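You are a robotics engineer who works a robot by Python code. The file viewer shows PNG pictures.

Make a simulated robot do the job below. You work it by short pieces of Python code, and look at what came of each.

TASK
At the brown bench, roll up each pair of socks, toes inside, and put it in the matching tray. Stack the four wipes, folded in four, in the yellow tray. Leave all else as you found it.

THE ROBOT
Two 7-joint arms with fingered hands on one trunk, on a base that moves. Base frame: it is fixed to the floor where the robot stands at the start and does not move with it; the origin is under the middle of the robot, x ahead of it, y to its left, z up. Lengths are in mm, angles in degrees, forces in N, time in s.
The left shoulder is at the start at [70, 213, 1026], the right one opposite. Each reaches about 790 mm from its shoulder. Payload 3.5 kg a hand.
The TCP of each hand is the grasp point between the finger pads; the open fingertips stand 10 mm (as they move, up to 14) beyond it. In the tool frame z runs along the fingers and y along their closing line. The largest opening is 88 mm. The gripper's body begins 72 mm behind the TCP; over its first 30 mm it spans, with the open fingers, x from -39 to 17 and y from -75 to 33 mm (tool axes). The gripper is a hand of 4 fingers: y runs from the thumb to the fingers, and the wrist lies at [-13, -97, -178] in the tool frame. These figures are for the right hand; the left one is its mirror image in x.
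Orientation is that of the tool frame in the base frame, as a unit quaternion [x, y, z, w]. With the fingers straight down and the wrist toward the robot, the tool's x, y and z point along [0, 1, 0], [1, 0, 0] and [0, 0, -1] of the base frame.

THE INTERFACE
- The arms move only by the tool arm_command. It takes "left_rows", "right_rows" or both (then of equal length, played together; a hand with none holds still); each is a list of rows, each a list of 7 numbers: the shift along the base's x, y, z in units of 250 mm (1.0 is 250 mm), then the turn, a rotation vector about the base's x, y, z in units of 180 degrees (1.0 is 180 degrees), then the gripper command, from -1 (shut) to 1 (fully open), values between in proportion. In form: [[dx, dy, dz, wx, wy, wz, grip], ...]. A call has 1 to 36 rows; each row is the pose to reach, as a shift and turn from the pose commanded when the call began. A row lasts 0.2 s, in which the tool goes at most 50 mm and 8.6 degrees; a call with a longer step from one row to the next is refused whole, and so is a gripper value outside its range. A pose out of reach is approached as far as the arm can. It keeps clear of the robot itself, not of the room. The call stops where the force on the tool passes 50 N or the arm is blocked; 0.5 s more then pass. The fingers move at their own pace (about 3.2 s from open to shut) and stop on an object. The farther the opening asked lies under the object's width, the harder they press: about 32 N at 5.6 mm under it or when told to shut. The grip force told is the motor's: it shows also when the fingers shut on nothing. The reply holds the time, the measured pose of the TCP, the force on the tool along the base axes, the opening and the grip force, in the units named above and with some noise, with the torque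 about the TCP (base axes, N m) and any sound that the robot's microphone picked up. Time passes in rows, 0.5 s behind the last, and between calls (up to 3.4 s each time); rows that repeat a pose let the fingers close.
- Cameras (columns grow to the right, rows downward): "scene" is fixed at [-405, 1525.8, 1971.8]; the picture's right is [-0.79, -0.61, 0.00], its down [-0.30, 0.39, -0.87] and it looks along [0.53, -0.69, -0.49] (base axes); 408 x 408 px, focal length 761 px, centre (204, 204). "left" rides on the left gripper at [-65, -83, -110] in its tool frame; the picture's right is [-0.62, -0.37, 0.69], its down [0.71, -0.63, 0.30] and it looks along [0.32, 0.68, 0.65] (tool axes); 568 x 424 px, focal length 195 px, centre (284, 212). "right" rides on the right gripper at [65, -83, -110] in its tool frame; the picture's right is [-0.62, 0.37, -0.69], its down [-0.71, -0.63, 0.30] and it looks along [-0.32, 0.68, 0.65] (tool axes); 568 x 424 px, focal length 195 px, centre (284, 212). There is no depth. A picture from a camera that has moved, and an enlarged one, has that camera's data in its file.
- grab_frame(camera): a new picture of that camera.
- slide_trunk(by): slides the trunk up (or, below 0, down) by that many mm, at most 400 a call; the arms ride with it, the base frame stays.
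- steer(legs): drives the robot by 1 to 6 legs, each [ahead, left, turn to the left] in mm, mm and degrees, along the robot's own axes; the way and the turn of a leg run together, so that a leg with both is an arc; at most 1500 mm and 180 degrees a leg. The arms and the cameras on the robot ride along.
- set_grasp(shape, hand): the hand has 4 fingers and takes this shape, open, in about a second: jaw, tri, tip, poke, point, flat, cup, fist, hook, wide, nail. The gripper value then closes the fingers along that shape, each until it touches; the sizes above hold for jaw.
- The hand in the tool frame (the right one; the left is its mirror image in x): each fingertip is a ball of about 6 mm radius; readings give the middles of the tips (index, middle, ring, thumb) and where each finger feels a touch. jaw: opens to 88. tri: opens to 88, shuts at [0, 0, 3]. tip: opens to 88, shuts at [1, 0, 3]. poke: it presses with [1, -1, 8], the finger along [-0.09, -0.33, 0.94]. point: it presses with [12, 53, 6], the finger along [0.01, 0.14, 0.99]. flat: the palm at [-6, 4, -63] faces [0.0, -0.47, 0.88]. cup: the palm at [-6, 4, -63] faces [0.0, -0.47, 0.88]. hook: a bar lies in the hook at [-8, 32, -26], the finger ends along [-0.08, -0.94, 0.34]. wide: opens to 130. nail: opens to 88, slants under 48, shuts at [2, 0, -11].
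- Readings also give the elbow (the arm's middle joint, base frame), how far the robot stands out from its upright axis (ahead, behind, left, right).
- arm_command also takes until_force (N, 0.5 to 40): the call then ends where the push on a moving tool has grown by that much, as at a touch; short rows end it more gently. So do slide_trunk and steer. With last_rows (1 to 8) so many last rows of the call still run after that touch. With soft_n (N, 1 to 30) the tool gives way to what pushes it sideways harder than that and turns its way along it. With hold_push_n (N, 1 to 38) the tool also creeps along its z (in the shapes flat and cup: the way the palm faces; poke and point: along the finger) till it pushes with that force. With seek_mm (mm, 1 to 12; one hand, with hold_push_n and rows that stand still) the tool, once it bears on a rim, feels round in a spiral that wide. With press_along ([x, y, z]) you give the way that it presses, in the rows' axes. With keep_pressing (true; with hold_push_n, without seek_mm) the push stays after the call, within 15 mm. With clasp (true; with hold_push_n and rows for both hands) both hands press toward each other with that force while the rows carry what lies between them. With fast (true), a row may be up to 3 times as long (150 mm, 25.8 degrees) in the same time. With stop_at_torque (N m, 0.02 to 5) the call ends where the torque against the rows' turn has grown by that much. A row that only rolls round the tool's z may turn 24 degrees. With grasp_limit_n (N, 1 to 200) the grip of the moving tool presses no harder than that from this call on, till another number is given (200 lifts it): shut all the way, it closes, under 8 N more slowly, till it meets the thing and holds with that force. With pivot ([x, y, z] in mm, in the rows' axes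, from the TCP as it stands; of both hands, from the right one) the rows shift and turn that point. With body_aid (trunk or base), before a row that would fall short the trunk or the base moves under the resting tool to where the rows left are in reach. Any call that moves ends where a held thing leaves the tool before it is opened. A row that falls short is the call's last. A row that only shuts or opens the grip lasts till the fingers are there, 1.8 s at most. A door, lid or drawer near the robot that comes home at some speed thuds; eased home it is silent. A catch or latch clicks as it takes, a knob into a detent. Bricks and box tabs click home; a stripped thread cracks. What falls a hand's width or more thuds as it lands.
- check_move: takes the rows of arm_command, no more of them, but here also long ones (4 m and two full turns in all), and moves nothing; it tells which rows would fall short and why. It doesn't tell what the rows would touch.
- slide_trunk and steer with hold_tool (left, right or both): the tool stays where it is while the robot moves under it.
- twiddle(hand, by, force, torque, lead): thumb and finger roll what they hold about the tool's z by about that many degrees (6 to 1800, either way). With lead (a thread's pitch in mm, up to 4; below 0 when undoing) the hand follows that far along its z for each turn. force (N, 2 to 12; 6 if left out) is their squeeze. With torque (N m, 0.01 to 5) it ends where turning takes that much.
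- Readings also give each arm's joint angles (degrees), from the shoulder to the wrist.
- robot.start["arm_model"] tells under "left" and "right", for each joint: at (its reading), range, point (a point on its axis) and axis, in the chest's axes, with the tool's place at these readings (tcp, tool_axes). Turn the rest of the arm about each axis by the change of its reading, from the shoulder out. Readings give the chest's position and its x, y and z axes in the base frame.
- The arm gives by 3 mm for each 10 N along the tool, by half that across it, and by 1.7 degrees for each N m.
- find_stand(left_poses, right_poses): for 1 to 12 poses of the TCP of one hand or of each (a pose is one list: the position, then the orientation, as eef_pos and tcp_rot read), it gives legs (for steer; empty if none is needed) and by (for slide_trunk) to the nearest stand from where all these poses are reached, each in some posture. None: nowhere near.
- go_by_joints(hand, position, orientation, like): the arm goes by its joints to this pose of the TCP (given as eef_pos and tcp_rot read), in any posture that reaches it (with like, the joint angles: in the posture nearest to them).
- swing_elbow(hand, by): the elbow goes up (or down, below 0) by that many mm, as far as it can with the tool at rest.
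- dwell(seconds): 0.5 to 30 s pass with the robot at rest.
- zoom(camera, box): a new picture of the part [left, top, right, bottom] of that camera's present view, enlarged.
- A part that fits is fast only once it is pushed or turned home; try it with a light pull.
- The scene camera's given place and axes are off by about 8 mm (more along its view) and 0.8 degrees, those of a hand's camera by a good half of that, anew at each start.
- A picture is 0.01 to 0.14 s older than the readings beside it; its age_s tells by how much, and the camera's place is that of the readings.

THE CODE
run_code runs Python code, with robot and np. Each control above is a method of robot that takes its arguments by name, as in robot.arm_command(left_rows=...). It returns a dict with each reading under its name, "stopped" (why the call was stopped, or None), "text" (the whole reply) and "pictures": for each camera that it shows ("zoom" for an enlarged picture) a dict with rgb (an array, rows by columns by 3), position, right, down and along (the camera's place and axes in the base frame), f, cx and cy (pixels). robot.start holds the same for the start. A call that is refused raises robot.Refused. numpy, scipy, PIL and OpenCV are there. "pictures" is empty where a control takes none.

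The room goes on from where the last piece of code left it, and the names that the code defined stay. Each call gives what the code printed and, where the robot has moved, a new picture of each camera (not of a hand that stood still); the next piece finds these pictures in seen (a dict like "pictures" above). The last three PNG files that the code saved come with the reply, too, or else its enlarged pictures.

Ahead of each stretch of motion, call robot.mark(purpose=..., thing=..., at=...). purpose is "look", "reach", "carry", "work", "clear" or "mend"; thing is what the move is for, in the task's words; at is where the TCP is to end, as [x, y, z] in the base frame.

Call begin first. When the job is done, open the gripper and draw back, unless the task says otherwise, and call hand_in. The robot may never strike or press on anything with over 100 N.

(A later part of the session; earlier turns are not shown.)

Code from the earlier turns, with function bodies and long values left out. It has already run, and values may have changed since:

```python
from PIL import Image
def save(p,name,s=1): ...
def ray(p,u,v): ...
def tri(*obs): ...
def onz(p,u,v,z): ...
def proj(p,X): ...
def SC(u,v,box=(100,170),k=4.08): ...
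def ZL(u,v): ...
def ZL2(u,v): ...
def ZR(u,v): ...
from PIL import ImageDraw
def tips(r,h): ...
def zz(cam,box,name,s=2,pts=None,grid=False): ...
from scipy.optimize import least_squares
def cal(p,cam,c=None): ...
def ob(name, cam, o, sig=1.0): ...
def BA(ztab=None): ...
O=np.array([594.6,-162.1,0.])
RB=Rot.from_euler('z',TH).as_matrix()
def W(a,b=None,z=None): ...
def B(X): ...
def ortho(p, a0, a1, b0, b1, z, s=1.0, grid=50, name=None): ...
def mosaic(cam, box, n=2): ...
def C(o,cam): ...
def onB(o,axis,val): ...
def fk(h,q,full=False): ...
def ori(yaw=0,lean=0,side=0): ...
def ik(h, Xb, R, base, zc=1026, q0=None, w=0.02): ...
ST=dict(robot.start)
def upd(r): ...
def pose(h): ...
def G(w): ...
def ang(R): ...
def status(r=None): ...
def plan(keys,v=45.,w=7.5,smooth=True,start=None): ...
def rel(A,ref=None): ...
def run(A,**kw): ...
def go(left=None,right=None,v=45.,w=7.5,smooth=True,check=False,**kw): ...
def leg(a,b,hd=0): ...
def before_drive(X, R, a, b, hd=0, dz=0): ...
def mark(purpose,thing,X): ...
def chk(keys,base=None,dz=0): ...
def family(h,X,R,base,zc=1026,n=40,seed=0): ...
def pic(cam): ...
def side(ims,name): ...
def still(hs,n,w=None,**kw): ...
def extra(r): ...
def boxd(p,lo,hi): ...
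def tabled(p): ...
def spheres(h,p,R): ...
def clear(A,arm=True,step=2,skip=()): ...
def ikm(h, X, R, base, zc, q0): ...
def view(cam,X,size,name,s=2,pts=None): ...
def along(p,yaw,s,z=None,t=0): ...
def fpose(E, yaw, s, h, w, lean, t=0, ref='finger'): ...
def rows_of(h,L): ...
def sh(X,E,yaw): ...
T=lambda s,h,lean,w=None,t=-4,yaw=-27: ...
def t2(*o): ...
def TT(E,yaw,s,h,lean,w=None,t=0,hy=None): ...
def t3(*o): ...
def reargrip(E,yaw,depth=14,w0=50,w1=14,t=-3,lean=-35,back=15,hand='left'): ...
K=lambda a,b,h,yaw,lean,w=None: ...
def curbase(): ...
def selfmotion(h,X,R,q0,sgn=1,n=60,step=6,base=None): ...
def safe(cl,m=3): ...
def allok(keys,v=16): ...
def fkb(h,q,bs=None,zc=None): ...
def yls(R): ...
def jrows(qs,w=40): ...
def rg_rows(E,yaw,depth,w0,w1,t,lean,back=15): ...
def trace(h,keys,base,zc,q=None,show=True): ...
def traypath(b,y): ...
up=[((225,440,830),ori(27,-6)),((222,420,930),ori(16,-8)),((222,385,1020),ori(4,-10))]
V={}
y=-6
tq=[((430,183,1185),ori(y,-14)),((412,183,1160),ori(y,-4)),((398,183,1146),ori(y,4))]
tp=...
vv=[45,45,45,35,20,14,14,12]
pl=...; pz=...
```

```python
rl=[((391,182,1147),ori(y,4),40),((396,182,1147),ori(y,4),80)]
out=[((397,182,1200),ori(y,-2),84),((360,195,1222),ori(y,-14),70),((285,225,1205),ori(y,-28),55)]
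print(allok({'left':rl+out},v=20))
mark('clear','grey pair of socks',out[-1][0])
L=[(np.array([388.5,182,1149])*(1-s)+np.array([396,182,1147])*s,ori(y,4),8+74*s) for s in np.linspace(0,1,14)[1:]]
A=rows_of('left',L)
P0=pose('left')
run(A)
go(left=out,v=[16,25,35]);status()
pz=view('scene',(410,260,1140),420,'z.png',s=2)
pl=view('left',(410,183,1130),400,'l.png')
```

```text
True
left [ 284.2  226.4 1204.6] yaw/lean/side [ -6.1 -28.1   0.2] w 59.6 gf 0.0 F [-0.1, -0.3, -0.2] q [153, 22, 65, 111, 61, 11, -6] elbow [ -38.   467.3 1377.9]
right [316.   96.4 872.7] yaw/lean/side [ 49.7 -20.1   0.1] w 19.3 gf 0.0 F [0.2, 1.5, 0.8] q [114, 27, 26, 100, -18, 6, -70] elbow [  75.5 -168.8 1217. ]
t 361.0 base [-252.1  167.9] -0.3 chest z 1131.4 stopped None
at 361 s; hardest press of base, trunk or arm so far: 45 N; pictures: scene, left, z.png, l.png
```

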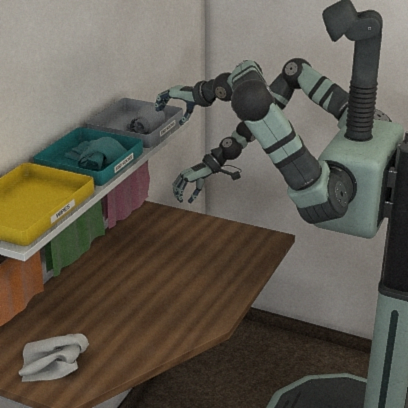

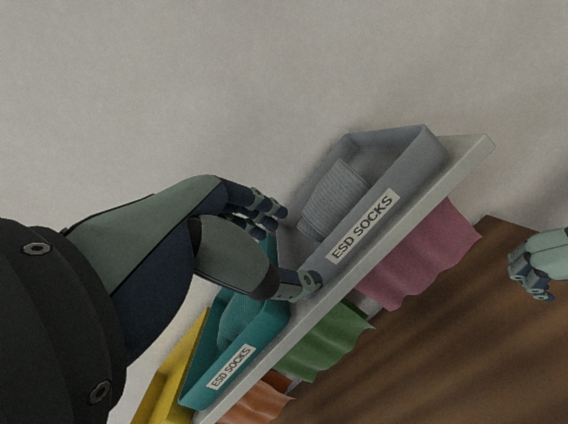

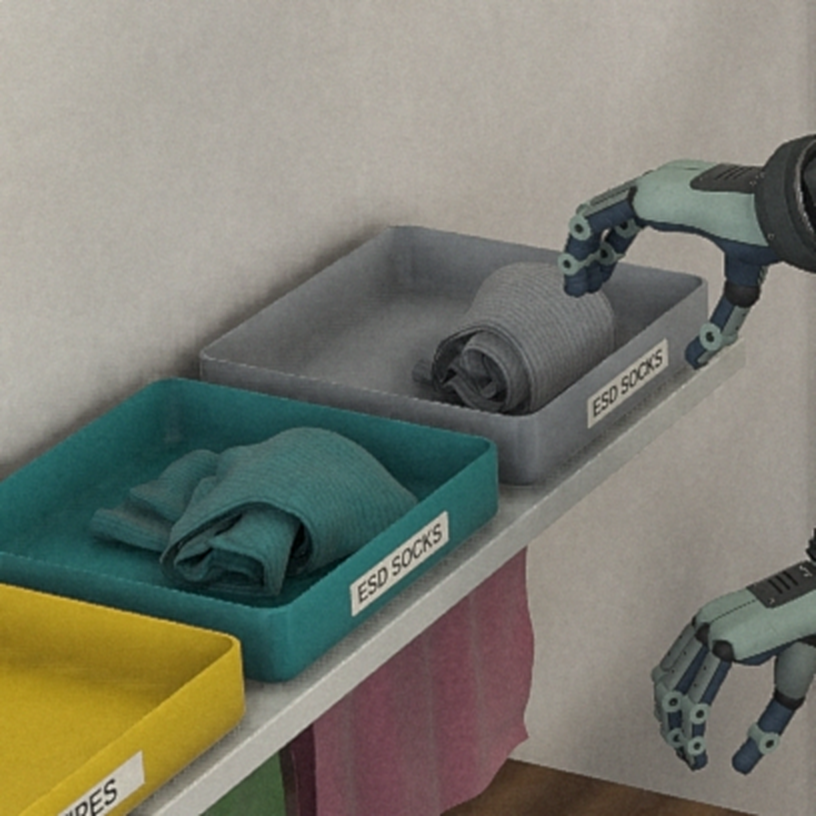

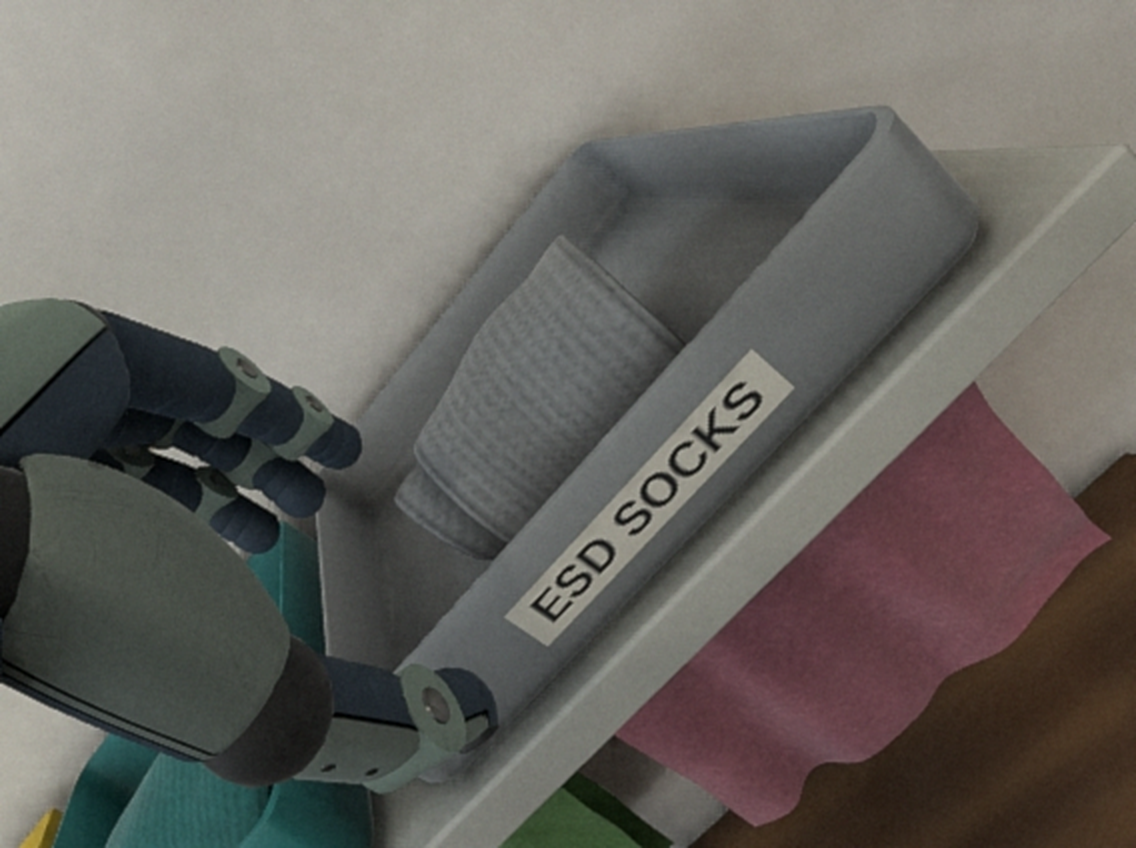

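```python
l1,r1=V['l1'],V['r1'];V['l2']=pl;V['z2']=pz
print('pink FL hem',t3((l1,540,730),(r1,366,482),(pl,757,826)))
print('pink FR hem',t3((l1,910,362),(pl,1110,540),(pz,528,738)))
print('pink top-left',t3((l1,328,570),(r1,590,313)))
# rail axis: two lines on the picture, rail along b
def railfit(obs):
    def f(x):
        res=[]
        for p,u,v in obs:
            oo,d=ray(p,u/2,v/2);ob=(oo-O)@RB;db=d@RB
            n=np.array([db[2],-db[0]]);n/=np.linalg.norm(n);res.append((np.array(x)-ob[[0,2]])@n)
        return res
    s=least_squares(f,[465,982]);return s.x.round(1),s.fun.round(1)
print('rail',railfit([(l1,320,618),(r1,552,294),(r1,378,52)]))
def raildist(p,u,v,c):
    oo,d=ray(p,u/2,v/2);ob=(oo-O)@RB;db=d@RB;n=np.array([db[2],-db[0]]);n/=np.linalg.norm(n);return round(float((np.array(c)-ob[[0,2]])@n),1)
pr=zz('right',[230,120,330,195],'r.png',2);pr=cal(pr,'right');V['r2']=pr
```

```text
pink FL hem (array([461.1, 292.8, 847.3]), [3.6, 4.9, 1.5])
pink FR hem (array([463.1,  63. , 838.7]), [4.8, 2.2, 3.2])
pink top-left (array([466.3, 293.7, 990. ]), [6.3, 6.3])
rail (array([484.1, 978.3]), array([ 0., -0.,  0.]))
at 361 s; hardest press of base, trunk or arm so far: 45 N; pictures: r.png
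```

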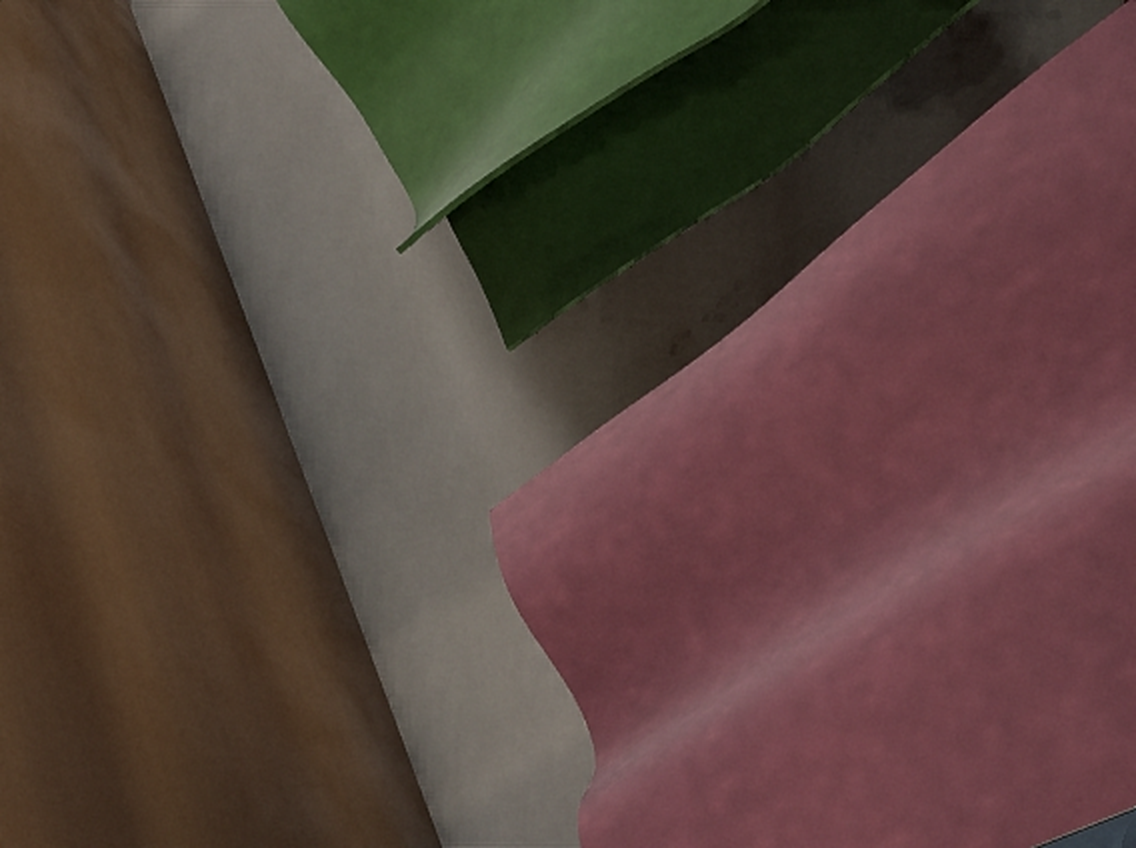

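```python
def railkeys(bc,sgn,hw=86,toe=3):
    b=bc+sgn*hw;yw=-sgn*toe
    return [((400,b,990),ori(yw,-50)),((480,b,982),ori(yw,-50)),((420,b,1010),ori(yw,-55)),((300,b,990),ori(yw,-50)),((280,b,925),ori(yw,-42)),((210,b,850),ori(yw,-35)),((150,b,800),ori(yw,-30)),((125,b,802),ori(yw,-30))]
for ba in (-300,-335):
    for h,sg in(('left',1),('right',-1)):
        print(ba,h);trace(h,railkeys(178,sg),(ba,178,0),1131)
```

```text
-300 left
[400 264 990] [119.   2.  25.  90.  16.  57.  -9.] 0.0 margin 25.0 (30, 'shelf', 'knuckle') elbow [  41.  390. 1252.]
[480 264 982] [108.  -2.  20.  62.   9.  42. -13.] 0.0 margin 21.0 (19, 'rail', 'knuckle') elbow [  59.  369. 1196.]
[ 420  264 1010] [118.   1.  23.  85.  12.  59. -11.] 0.0 margin 24.0 (13, 'shelf', 'knuckle') elbow [  43.  386. 1246.]
[300 264 990] [118.  19.  42. 115.  27.  77. -19.] 0.0 margin 29.0 (53, 'shelf', 'knuckle') elbow [  33.  467. 1246.]
[280 264 925] [110.  19.  43. 115.  28.  75. -19.] 0.0 margin 29.0 (108, 'shelf', 'knuckle') elbow [  45.  469. 1212.]
[210 264 850] [ 98.  22.  46. 121.  28.  85. -23.] 0.0 margin 23.0 (88, 'table', 'cam') elbow [  51.  484. 1149.]
[150 264 800] [ 89.  22.  45. 124.  26.  92. -24.] 0.0 margin 20.0 (50, 'table', 'cam') elbow [  51.  483. 1105.]
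[125 264 802] [ 86.  23.  46. 128.  25.  97. -27.] 0.0 margin 16.0 (52, 'table', 'cam') elbow [  48.  488. 1093.]
-300 right
[400  92 990] [104.  23.  50.  90.  -6.  59. -59.] 0.0 margin 46.0 (30, 'shelf', 'knuckle') elbow [  46. -132. 1180.]
[480  92 982] [ 96.  14.  52.  62.  -4.  43. -56.] 0.0 margin 37.0 (19, 'rail', 'knuckle') elbow [  62.  -84. 1146.]
[ 420   92 1010] [105.  20.  46.  85. -12.  59. -59.] 0.0 margin 43.0 (13, 'shelf', 'knuckle') elbow [  50. -117. 1185.]
[300  92 990] [113.  26.  40. 116. -13.  77. -59.] 0.0 margin 28.0 (53, 'shelf', 'knuckle') elbow [  31. -145. 1218.]
[280  92 925] [104.  27.  43. 115. -10.  76. -60.] 0.0 margin 29.0 (108, 'shelf', 'knuckle') elbow [  38. -153. 1178.]
[210  92 850] [101.  20.  33. 121. -12.  84. -51.] 0.0 margin 23.0 (88, 'table', 'cam') elbow [  52. -120. 1164.]
[150  92 800] [ 96.  13.  27. 125. -12.  91. -43.] 0.0 margin 19.0 (50, 'table', 'cam') elbow [  62.  -90. 1138.]
[125  92 802] [ 96.  11.  26. 129. -11.  97. -40.] 0.0 margin 15.0 (52, 'table', 'cam') elbow [  64.  -78. 1137.]
-335 left
[400 264 990] [115.   2.  25.  79.  11.  51. -14.] 0.0 margin 25.0 (30, 'shelf', 'knuckle') elbow [  14.  389. 1232.]
[480 264 982] [ 99.  -3.  22.  44.   6.  32. -18.] 0.0 margin 20.0 (19, 'rail', 'knuckle') elbow [  30.  362. 1154.]
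[ 420  264 1010] [113.   1.  23.  74.   7.  53. -16.] 0.0 margin 24.0 (13, 'shelf', 'knuckle') elbow [  17.  386. 1223.]
[300 264 990] [120.  13.  35. 107.  21.  70. -17.] 0.0 margin 36.0 (53, 'shelf', 'knuckle') elbow [  -0.  440. 1256.]
[280 264 925] [113.  13.  36. 107.  23.  68. -16.] 0.0 margin 36.0 (108, 'shelf', 'knuckle') elbow [  12.  442. 1226.]
[210 264 850] [102.  17.  41. 114.  27.  77. -18.] 0.0 margin 30.0 (88, 'table', 'cam') elbow [  21.  460. 1171.]
[150 264 800] [ 93.  19.  43. 119.  27.  84. -20.] 0.0 margin 25.0 (50, 'table', 'cam') elbow [  21.  471. 1124.]
[125 264 802] [ 90.  22.  45. 123.  27.  90. -24.] 0.0 margin 21.0 (52, 'table', 'cam') elbow [  16.  482. 1110.]
-335 right
[400  92 990] [102.  20.  51.  80.  -4.  53. -56.] 0.0 margin 43.0 (30, 'shelf', 'knuckle') elbow [  18. -113. 1172.]
[480  92 982] [ 92.   7.  52.  44.  -3.  33. -54.] 0.0 margin 30.0 (19, 'rail', 'knuckle') elbow [  31.  -49. 1124.]
[ 420   92 1010] [102.  17.  48.  74. -10.  52. -57.] 0.0 margin 40.0 (13, 'shelf', 'knuckle') elbow [  22. -100. 1170.]
[300  92 990] [109.  26.  44. 107. -10.  71. -60.] 0.0 margin 37.0 (53, 'shelf', 'knuckle') elbow [   0. -146. 1203.]
[280  92 925] [101.  28.  48. 107.  -5.  70. -59.] 0.0 margin 37.0 (108, 'shelf', 'knuckle') elbow [   5. -153. 1167.]
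[210  92 850] [ 98.  23.  39. 115.  -9.  78. -54.] 0.0 margin 29.0 (88, 'table', 'cam') elbow [  13. -136. 1150.]
[150  92 800] [ 95.  18.  31. 119. -11.  84. -48.] 0.0 margin 25.0 (50, 'table', 'cam') elbow [  22. -110. 1134.]
[125  92 802] [ 96.  15.  29. 123. -11.  89. -44.] 0.0 margin 21.0 (52, 'table', 'cam') elbow [  25.  -98. 1138.]
at 361 s; hardest press of base, trunk or arm so far: 45 N; pictures: none, as the robot has not moved
```

```python
bc=178
preL=[((250,245,1120),ori(-5,-38),48),((275,258,1030),ori(-3,-48),44),((340,264,995),ori(-3,-50),44),((420,264,988),ori(-3,-50),44)]
preR=[((325,94,900),ori(38,-28),28),((340,92,935),ori(24,-38),36),((370,92,968),ori(10,-46),44),((420,92,988),ori(3,-50),44)]
A=plan({'left':preL,'right':preR},v=45);print(len(A['left']),clear(A,step=1),allok({'left':preL,'right':preR},v=45))
for base in [None,(-300,178,0)]:
    print(base,chk({'left':preL+railkeys(178,1)[1:],'right':preR+railkeys(178,-1)[1:]},base=base))
```

```text
NOT OK left hand would fall short: row 5, 6 (row 5: the arm would meet the robot's body; short by 14.0 mm and 1.0 degrees; another posture of the arm reaches the last pose; with body_aid the robot looks for a place from which the rows are in reach) {'left': {'shelf': (28, 'knuckle', 6)}, 'right': {'shelf': (32, 'knuckle', 8)}}
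9 {'left': {'shelf': (28, 'knuckle', 6)}, 'right': {'shelf': (32, 'knuckle', 8)}} False
None left hand would fall short: row 2 (row 2: the arm would meet the robot's body; short by 10.0 mm and 1.0 degrees; another posture of the arm reaches the last pose; with body_aid the robot looks for a place from which the rows are in reach)
(-300, 178, 0) every row is in reach
at 361 s; hardest press of base, trunk or arm so far: 45 N; pictures: scene
```

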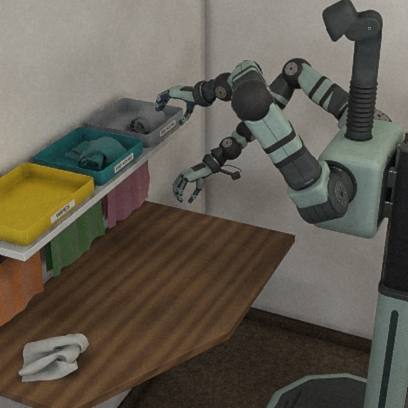

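```python
def fold2keys(ac,b0,b1,yw=90):
    return [K(ac,b0-20,70,yw,0),K(ac,b0-18,10,yw,3),K(ac,b0-35,60,yw,-5),K(ac,(b0+b1)/2,110,yw,-20),K(ac,b1+45,65,yw,-32),K(ac,b1+15,22,yw,-38),K(ac,b1-30,30,yw,-38)]
qR=trace('right',railkeys(178,-1),(-305,178,0),1131,show=False)[-1][0]
qL=trace('left',railkeys(178,1),(-305,178,0),1131,show=False)[-1][0]
trace('right',[K(150,100,60,30,-20),K(190,170,80,60,-10)]+fold2keys(220,293,63),(-305,178,0),1131,qR)
print()
trace('left',[K(150,330,60,-30,-20),K(190,330,80,-60,-20),K(220,200,50,-90,-25),K(220,165,12,-90,-25),K(220,165,150,-80,-15)],(-305,178,0),1131,qL)
print()
trace('left',[K(150,300,60,-30,-20),K(190,300,80,-60,-10),K(220,275,10,-90,-5),K(220,178,110,-90,15),K(220,75,25,-90,35)],(-305,178,0),1131,qL)
```

```text
[150. 100. 843.] [115.  21.  15. 129. -29.  50. -67.] 0.0 margin 15.0 (100, 'table', 'knuckle') elbow [  28. -134. 1225.]
[190. 170. 863.] [122.   8.  18. 106. -20.   7. -59.] 0.0 margin 31.0 (121, 'table', 'knuckle') elbow [  29.  -66. 1264.]
[220. 273. 853.] [109. -11.  23.  66. -21. -31. -61.] 0.0 margin 12.0 (59, 'shelf', 'j6') elbow [  46.   31. 1202.]
[220. 275. 793.] [100. -14.  20.  58. -18. -31. -63.] 0.0 margin 9.0 (48, 'table', 'knuckle') elbow [  49.   47. 1155.]
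[220. 258. 843.] [107.  -6.  22.  68. -25. -28. -65.] 0.0 margin 17.0 (72, 'shelf', 'j6') elbow [  52.    7. 1192.]
[220. 178. 893.] [110.  13.  21.  78. -39. -31. -72.] 0.0 margin 36.0 (65, 'shelf', 'j6') elbow [  47.  -89. 1206.]
[220. 108. 848.] [ 93.  26.  26.  67. -52. -41. -77.] 0.0 margin 32.0 (95, 'table', 'cam') elbow [  38. -151. 1122.]
[220.  78. 805.] [ 75.  29.  43.  51. -54. -54. -78.] 0.0 margin 30.0 (51, 'table', 'palm') elbow [  18. -162. 1042.]
[220.  33. 813.] [ 73.  34.  48.  48. -54. -63. -77.] 0.0 margin 30.0 (64, 'table', 'knuckle') elbow [   5. -183. 1039.]

[150. 330. 843.] [ 98.  63.  44. 130.  -7.  35. -93.] 0.0 margin 14.0 (100, 'table', 'knuckle') elbow [ -81.  644. 1133.]
[190. 330. 863.] [106.  58.  44. 108.   1. -10. -99.] 0.0 margin 36.0 (120, 'table', 'knuckle') elbow [ -61.  630. 1160.]
[220. 200. 833.] [  90.   29.   53.   75.   -7.  -39. -102.] 0.0 margin 52.0 (89, 'table', 'knuckle') elbow [  35.  512. 1114.]
[220. 165. 795.] [  83.   22.   54.   69.   -8.  -38. -103.] 0.0 margin 45.0 (51, 'table', 'knuckle') elbow [  44.  480. 1083.]
[220. 165. 933.] [108.  27.  56.  91.  10. -24. -88.] 0.0 margin 50.0 (60, 'shelf', 'j6') elbow [  30.  504. 1202.]

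[150. 300. 843.] [ 98.  56.  44. 130.  -8.  41. -89.] 0.0 margin 14.0 (100, 'table', 'knuckle') elbow [ -50.  623. 1136.]
[190. 300. 863.] [111.  47.  43. 109.  10.  -5. -89.] 0.0 margin 35.0 (121, 'table', 'knuckle') elbow [ -26.  594. 1190.]
[220. 275. 793.] [  99.   26.   40.   77.    4.  -36. -106.] 0.0 margin 49.0 (50, 'table', 'knuckle') elbow [  39.  504. 1151.]
[220. 178. 893.] [115.   3.  43.  75.  23. -38. -89.] 0.0 margin 26.0 (35, 'shelf', 'j6') elbow [  41.  385. 1240.]
[220.  75. 808.] [  94.  -20.   60.   44.   57.  -23. -108.] 34.2 margin 3.0 (44, 'table', 'knuckle') elbow [  34.  266. 1135.]
at 361 s; hardest press of base, trunk or arm so far: 45 N; pictures: none, as the robot has not moved
```

```python
mark('reach','pink wipe',(420,264,988))
r=upd(robot.steer(legs=[leg(-305,178,0)]));status()
preL=[((232,250,1120),ori(-5,-38),48),((265,260,1030),ori(-3,-48),44),((340,264,995),ori(-3,-50),44),((420,264,988),ori(-3,-50),44)]
preR=[((285,100,900),ori(38,-28),28),((320,94,935),ori(24,-38),36),((365,92,968),ori(10,-46),44),((420,92,988),ori(3,-50),44)]
if allok({'left':preL,'right':preR},v=40):
    go(left=preL,right=preR,v=[40,40,40,30]);status()
    pl=view('left',(465,250,975),200,'l.png');pr=view('right',(465,106,975),200,'r.png')
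```

```text
left [ 231.9  238.6 1204.4] yaw/lean/side [ -5.9 -28.1   0.3] w 56.3 gf 0.1 F [-0.1, -0.1, -0.1] q [153, 22, 65, 111, 61, 11, -6] elbow [ -89.4  477.4 1378.1]
right [265.  109.4 873.7] yaw/lean/side [ 50.  -20.1   0. ] w 19.3 gf 0.1 F [-0.1, 1.2, 0.8] q [114, 27, 26, 100, -18, 6, -70] elbow [  27.8 -157.6 1216.9]
t 362.5 base [-297.2  176.6] 0.2 chest z 1131.6 stopped None
left [420.3 263.4 988.5] yaw/lean/side [ -2.9 -50.2   0.1] w 43.7 gf 0.1 F [-0.2, -0.6, -0.1] q [120, -10, 12, 85, 20, 52, 11] elbow [  35.4  331.  1253.1]
right [420.   91.2 988.4] yaw/lean/side [  2.7 -50.    0.5] w 42.5 gf 0.0 F [1.1, 2.8, 0.6] q [104, 21, 48, 86, -4, 57, -55] elbow [  51.4 -119.9 1184.1]
t 365.2 base [-297.   176.6] 0.1 chest z 1131.6 stopped None
at 365 s; hardest press of base, trunk or arm so far: 45 N; pictures: scene, right, left, l.png, r.png
```

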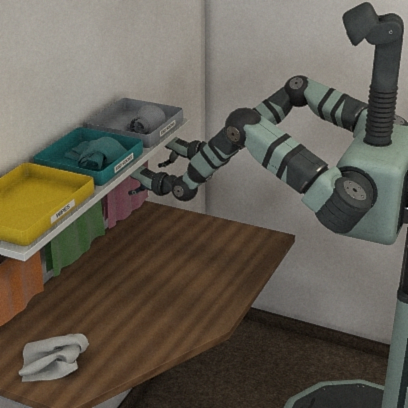

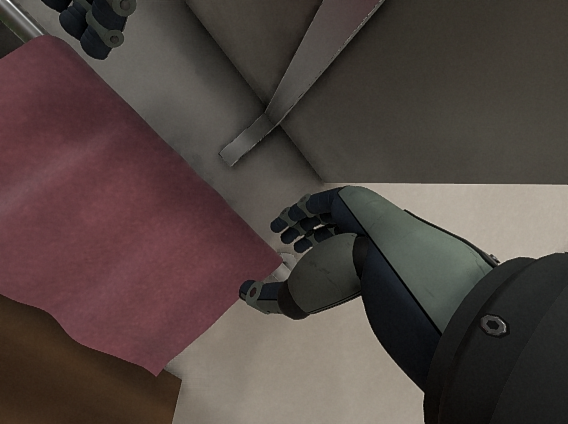

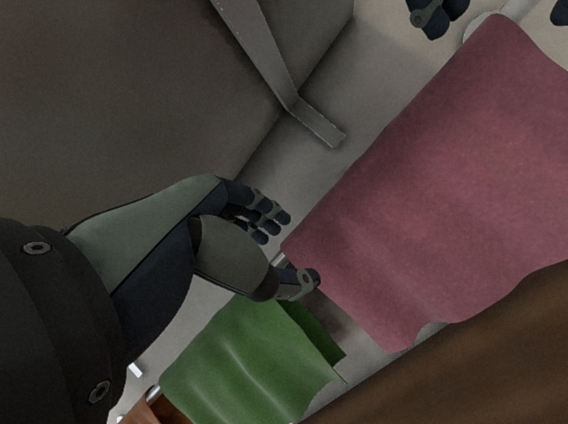

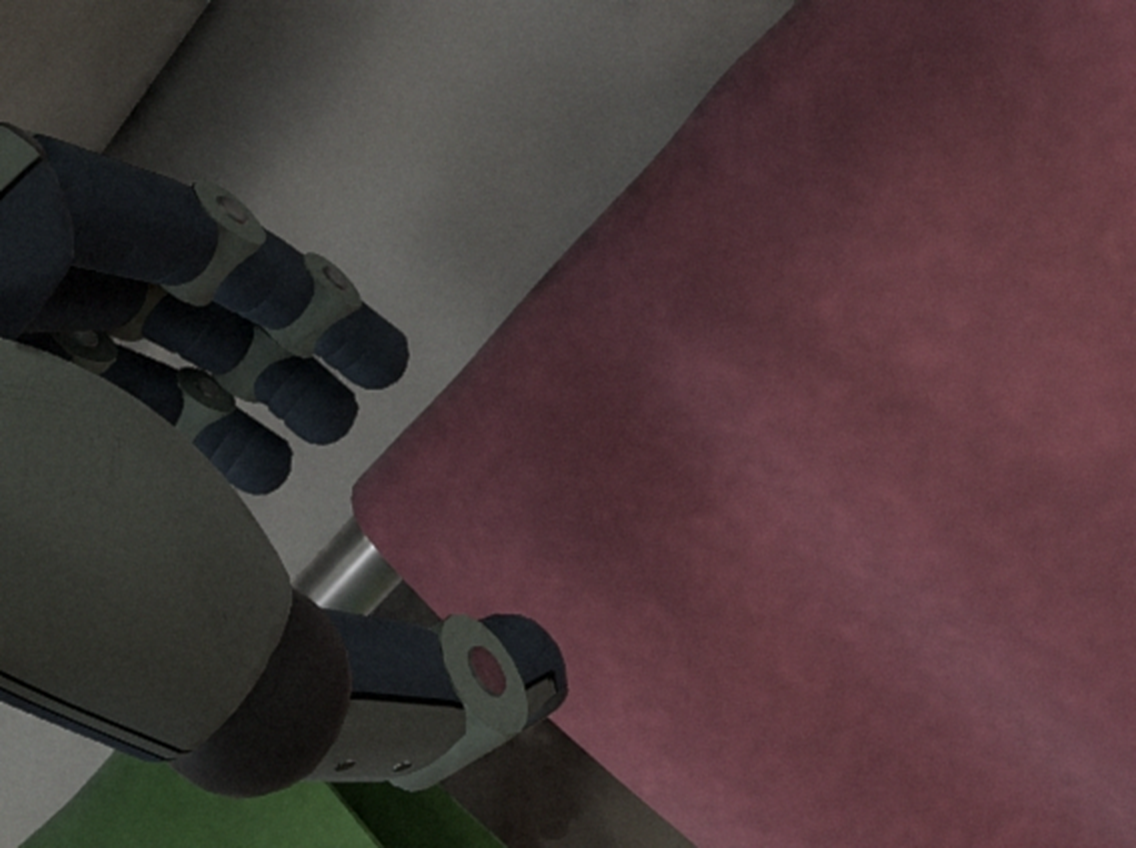

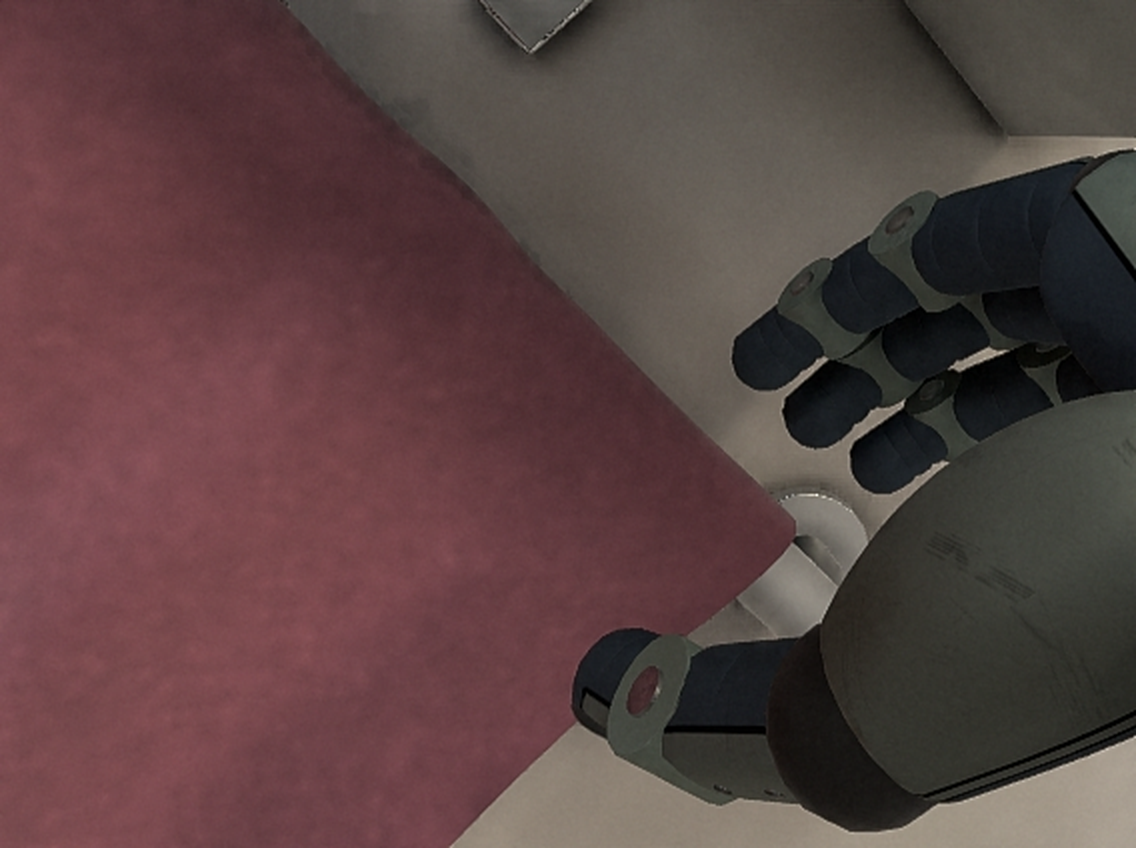

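```python
V['l3']=pl;V['r3']=pr
pl2=cal(zz('left',[430,0,550,90],'l.png',2),'left');pr2=cal(zz('right',[0,0,120,90],'r.png',2),'right')
pl3=cal(zz('left',[270,270,430,390],'l3.png',2),'left')
for p in (pl,pr): print(B(p['position']))
```

```text
[280.6 208.7 997. ]
[ 284.   148.  1005.1]
at 365 s; hardest press of base, trunk or arm so far: 45 N; pictures: l.png, r.png, l3.png
```

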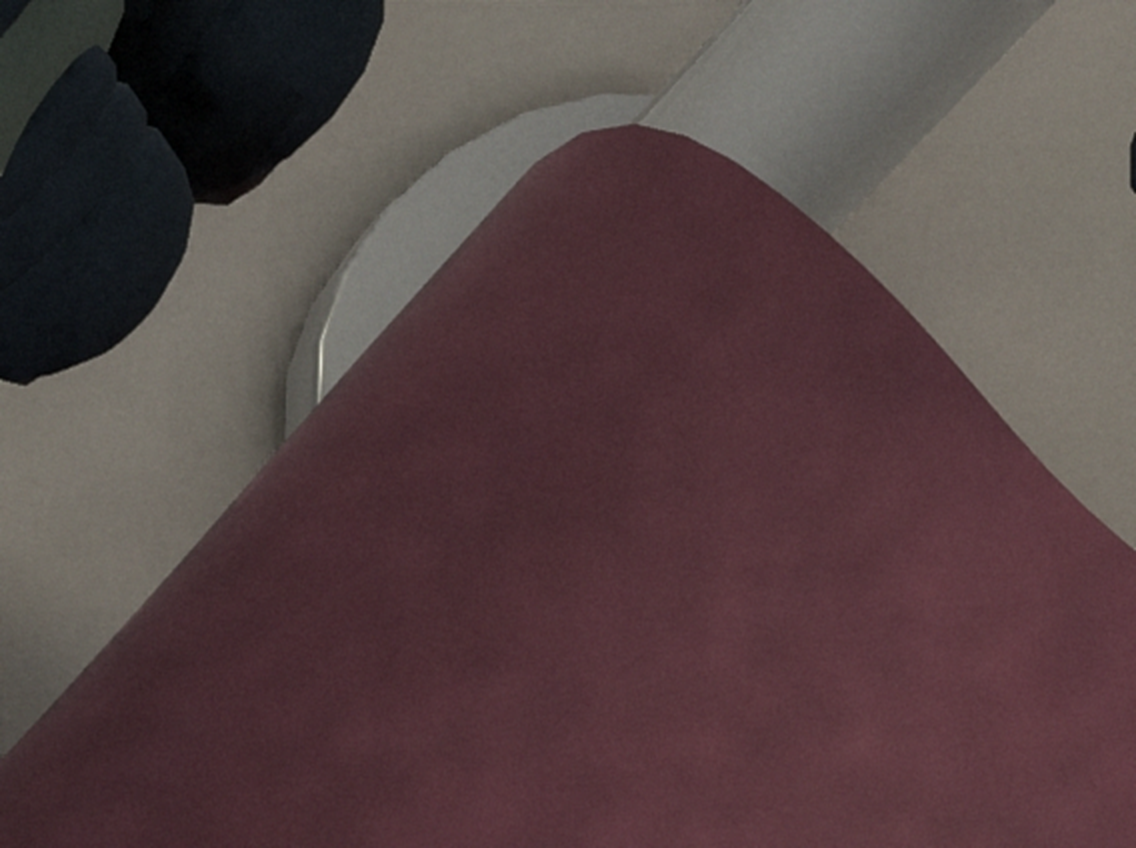

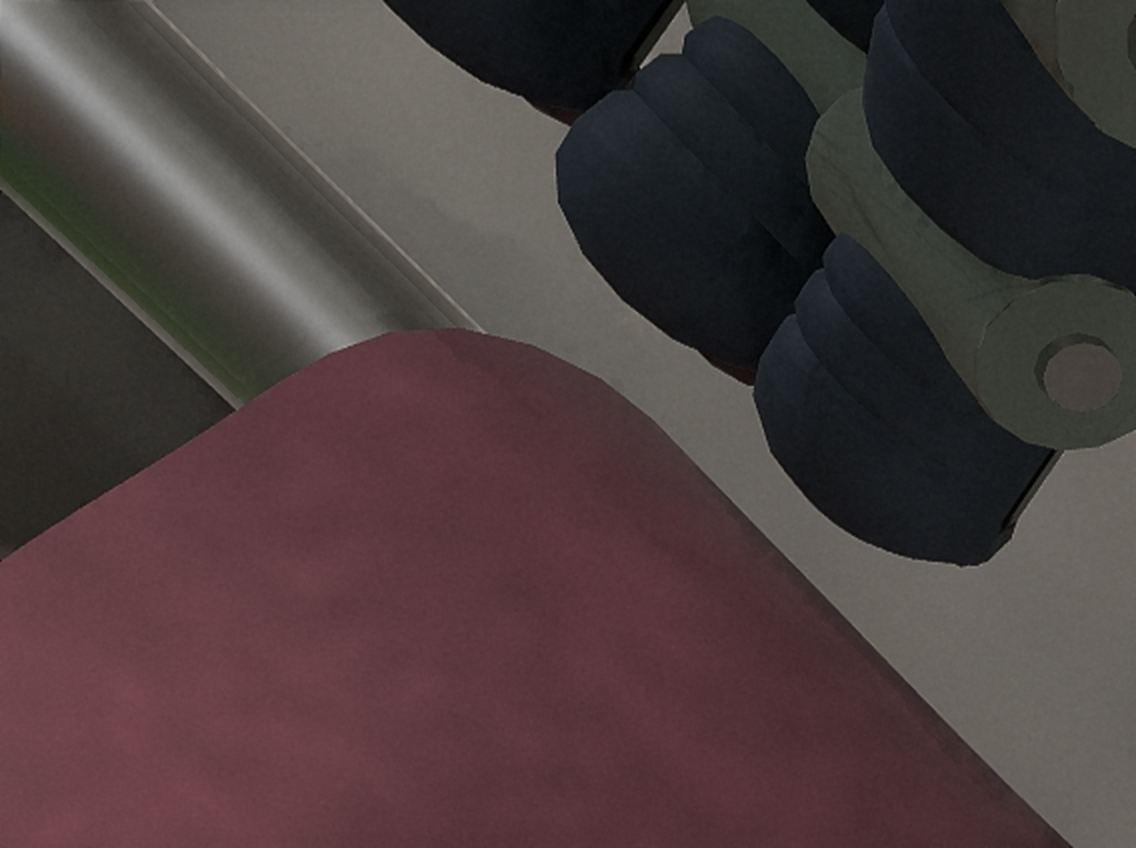

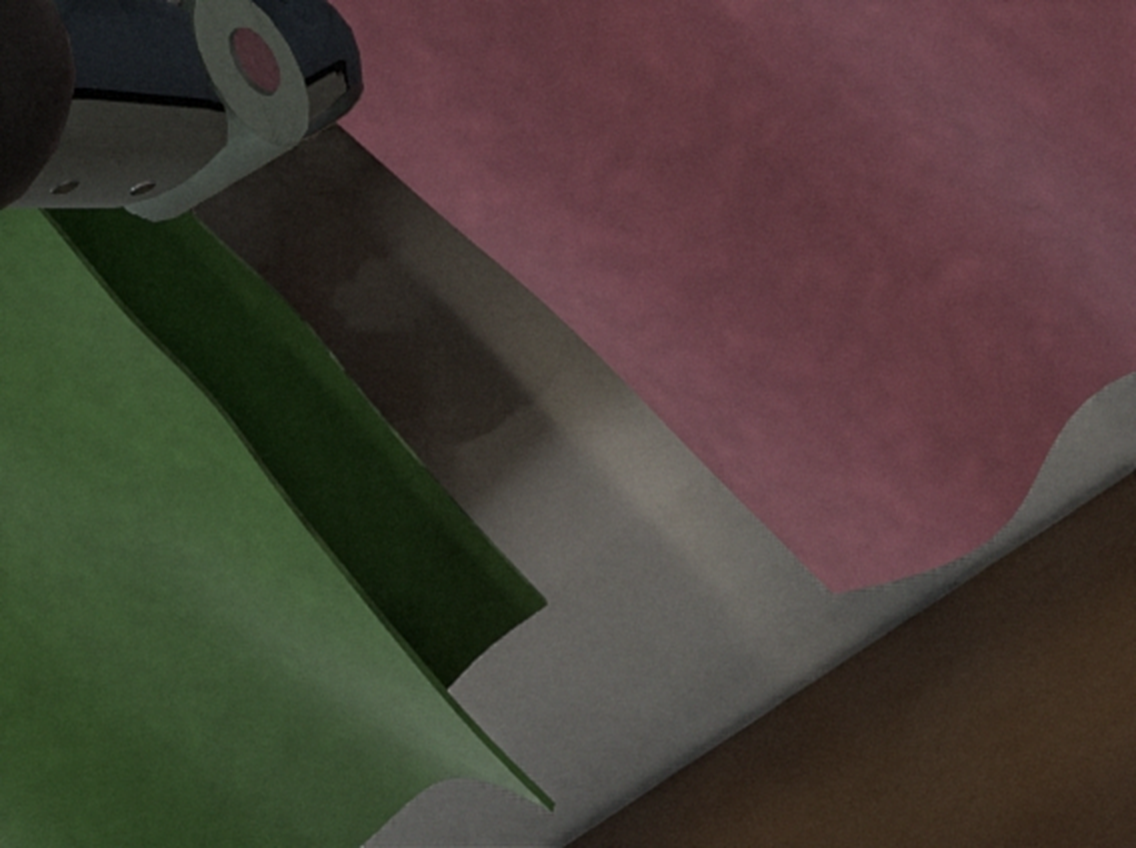

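```python
print('left end lower',t3((pl,402,578),(pr2,238,408)),'upper',t3((pl,355,517),(pr2,485,332)))
print('right end lower',t3((pl2,832,228),(pr,737,598)),'upper',t3((pl2,640,122),(pr,793,540)))
for nm,p,pts in(('pl',pl,[(352,518),(298,585),(402,578),(370,612)]),('pl2',pl2,[(640,120),(745,0),(832,228),(1050,0)]),('pr2',pr2,[(147,0),(485,332),(0,192),(238,408)])):
    print(nm,[onB((p,u/2,v/2),0,470).tolist() for u,v in pts])
print('top of cloth L',[onB((pl,u/2,v/2),0,470).tolist() for u,v in[(420,420),(560,260),(740,60)]],'R',[onB((pr,u/2,v/2),0,470).tolist() for u,v in[(760,485),(600,325),(300,15)]])
for h,p in(('left',pl),('right',pr),('left',pr2),('right',pl2)):
    print(h,(proj(p,tips(ST,h))*2).round())
print(B(tips(ST,'left')),B(tips(ST,'right')))
print('green FR hem',t3((pl3,553,808),(V['r2'],399,250)),'green BR hem',t3((pl3,546,602),(V['r2'],510,349)),'pink FL',t3((pl3,834,593),(V['r2'],491,511)))
```

```text
left end lower (array([447.6, 285.8, 976.9]), [2.5, 2.5]) upper (array([451.7, 285.4, 990.2]), [2.2, 2.2])
right end lower (array([440.2,  70.9, 980. ]), [2.2, 2.2]) upper (array([442.9,  69.9, 993.2]), [2.2, 2.2])
pl [[470.0, 294.8, 992.2], [470.0, 313.7, 990.8], [470.0, 296.7, 977.0], [470.0, 306.9, 976.8]]
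pl2 [[470.0, 47.5, 995.1], [470.0, 38.8, 995.5], [470.0, 46.3, 979.3], [470.0, 29.8, 979.5]]
pr2 [[470.0, 323.8, 986.0], [470.0, 299.9, 986.3], [470.0, 319.9, 969.7], [470.0, 304.1, 970.2]]
top of cloth L [[470.0, 270.3, 995.5], [470.0, 229.8, 996.7], [470.0, 184.5, 997.4]] R [[470.0, 69.5, 991.7], [470.0, 115.2, 991.4], [470.0, 188.0, 992.1]]
left [[385. 362.]
 [324. 414.]
 [264. 465.]
 [518. 679.]]
right [[764. 360.]
 [810. 422.]
 [878. 475.]
 [625. 704.]]
left [[ 979.  450.]
 [ 803.  223.]
 [ 612.  -27.]
 [-516.  282.]]
right [[ 139.  369.]
 [ 325.  194.]
 [ 531.  -92.]
 [1516.  190.]]
[[ 440.4  257.4 1006.2]
 [ 440.3  271.3 1008. ]
 [ 440.   285.3 1009.9]
 [ 403.6  264.9  964.9]] [[ 439.7   97.8 1008.6]
 [ 441.5   83.6 1007.2]
 [ 439.2   68.5 1009.4]
 [ 404.5   88.3  964.7]]
green FR hem (array([452.2, 344.6, 852.6]), [4.9, 4.9]) green BR hem (array([483.7, 342.3, 853. ]), [5.3, 5.3]) pink FL (array([464.2, 297.3, 845.5]), [5.0, 5.0])
at 365 s; hardest press of base, trunk or arm so far: 45 N; pictures: none, as the robot has not moved
```

```python
def sil(p,C,r):
    d=C-p['position'];D=np.linalg.norm(d);d/=D;u=np.cross(d,[0,0,1.]);u/=np.linalg.norm(u);v=np.cross(d,u)
    t=np.linspace(0,2*np.pi,40)[:,None];return proj(p,C+r*(np.cos(t)*u+np.sin(t)*v))
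def overlay(p,items,name,s=2):
    im=Image.fromarray(np.clip((p['rgb']/255.)**0.6*255,0,255).astype(np.uint8)).resize((p['rgb'].shape[1]*s,p['rgb'].shape[0]*s),Image.LANCZOS);d=ImageDraw.Draw(im)
    for C,r,col in items: d.line([tuple(x) for x in (sil(p,np.array(C,float),r)*s)],fill=col,width=1)
    im.save(name);return im
pl4=cal(zz('left',[390,0,510,90],'x.png',2),'left');pr4=cal(zz('right',[30,0,150,90],'x.png',2),'right')
its=[(c,6,'yellow') for h in('left','right') for c in tips(ST,h)]
a=overlay(pl,its,'x.png').crop((150,150,718,800));b=overlay(pr,its,'x.png').crop((500,150,1068,800))
side([a,b],'own.png');overlay(pl4,its,'l.png');overlay(pr4,its,'r.png')
import os;os.remove('x.png')
```

```text
at 365 s; hardest press of base, trunk or arm so far: 45 N; pictures: own.png, l.png, r.png
```

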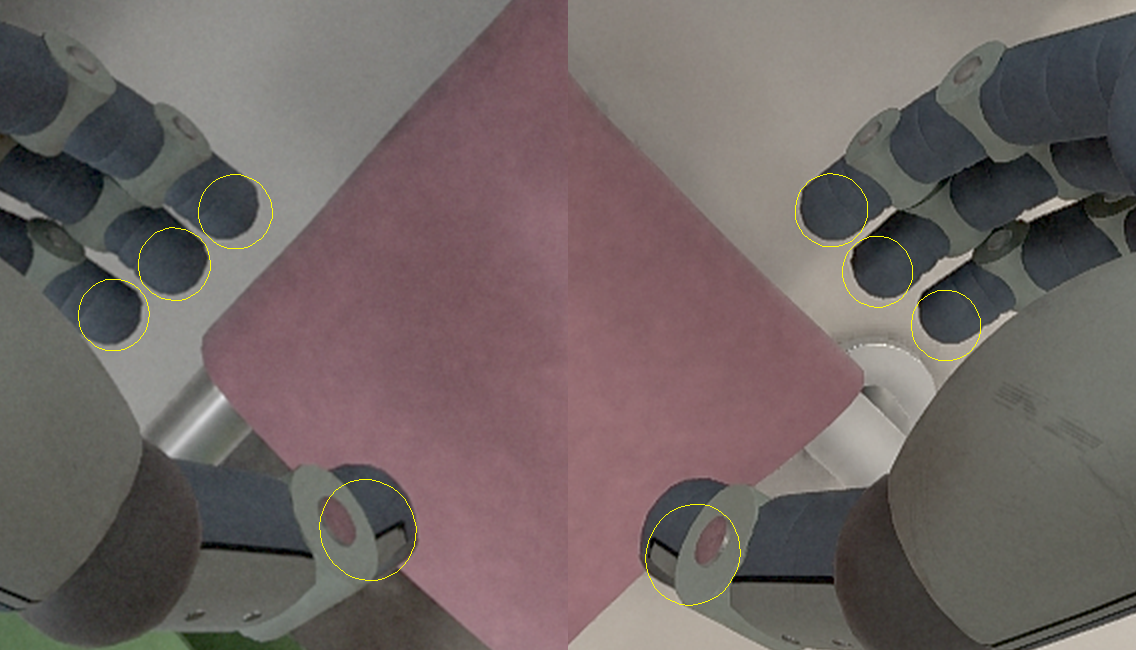

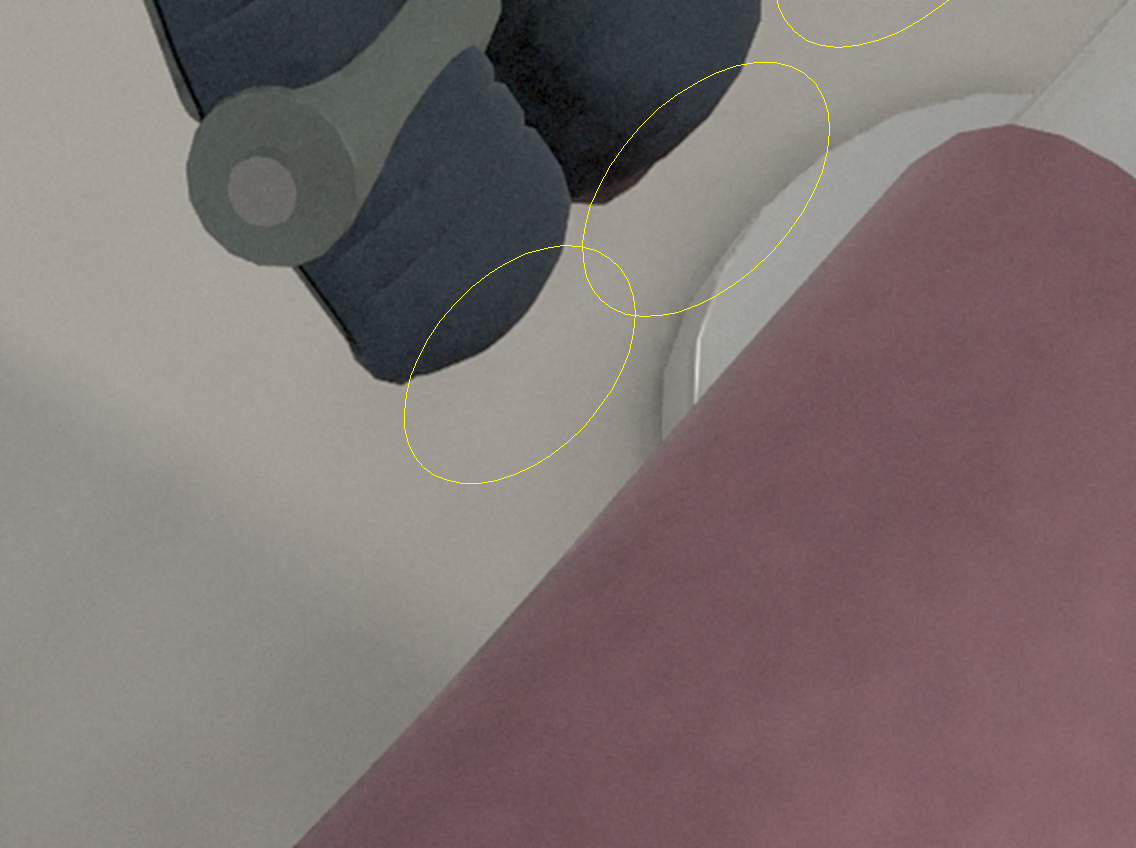

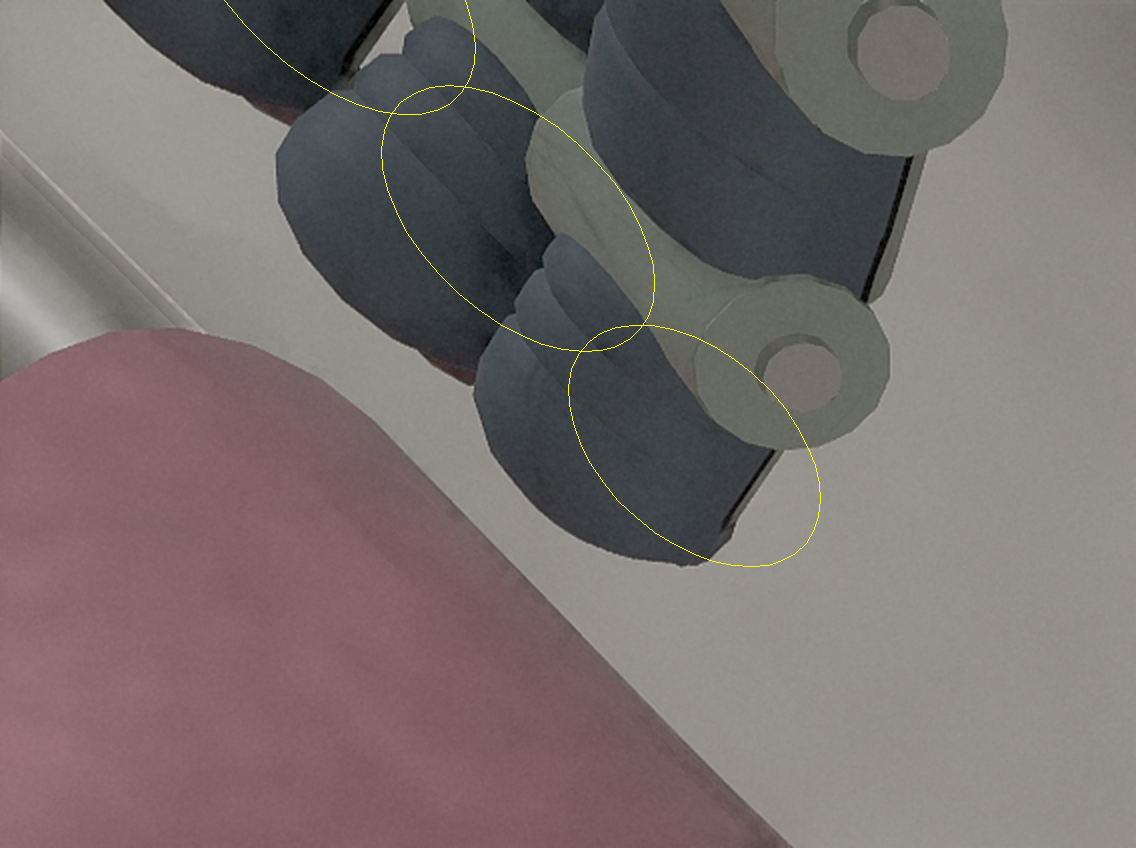

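```python
Li=t3((pl,379,356),(pr4,598,445));Ri=t3((pr,768,354),(pl4,462,262));print(Li,Ri)
Lm=t3((pl,321,411),(pr4,415,218));Rm=t3((pr,815,415),(pl4,645,78));print(Lm,Rm)
print('true',B(tips(ST,'left'))[:2],B(tips(ST,'right'))[:2])
# bracket on the wall
pl5=cal(zz('left',[300,105,380,165],'l.png',2),'left');pr5=cal(zz('right',[195,115,275,175],'r.png',2),'right')
```

```text
(array([ 429.6,  253.6, 1004.4]), [2.5, 2.5]) (array([ 428.5,  102.3, 1012.1]), [2.7, 2.7])
(array([ 429.6,  266.5, 1005.7]), [2.3, 2.3]) (array([ 429.3,   89.4, 1011.1]), [2.8, 2.8])
true [[ 440.4  257.4 1006.2]
 [ 440.3  271.3 1008. ]] [[ 439.7   97.8 1008.6]
 [ 441.5   83.6 1007.2]]
at 365 s; hardest press of base, trunk or arm so far: 45 N; pictures: l.png, r.png
```

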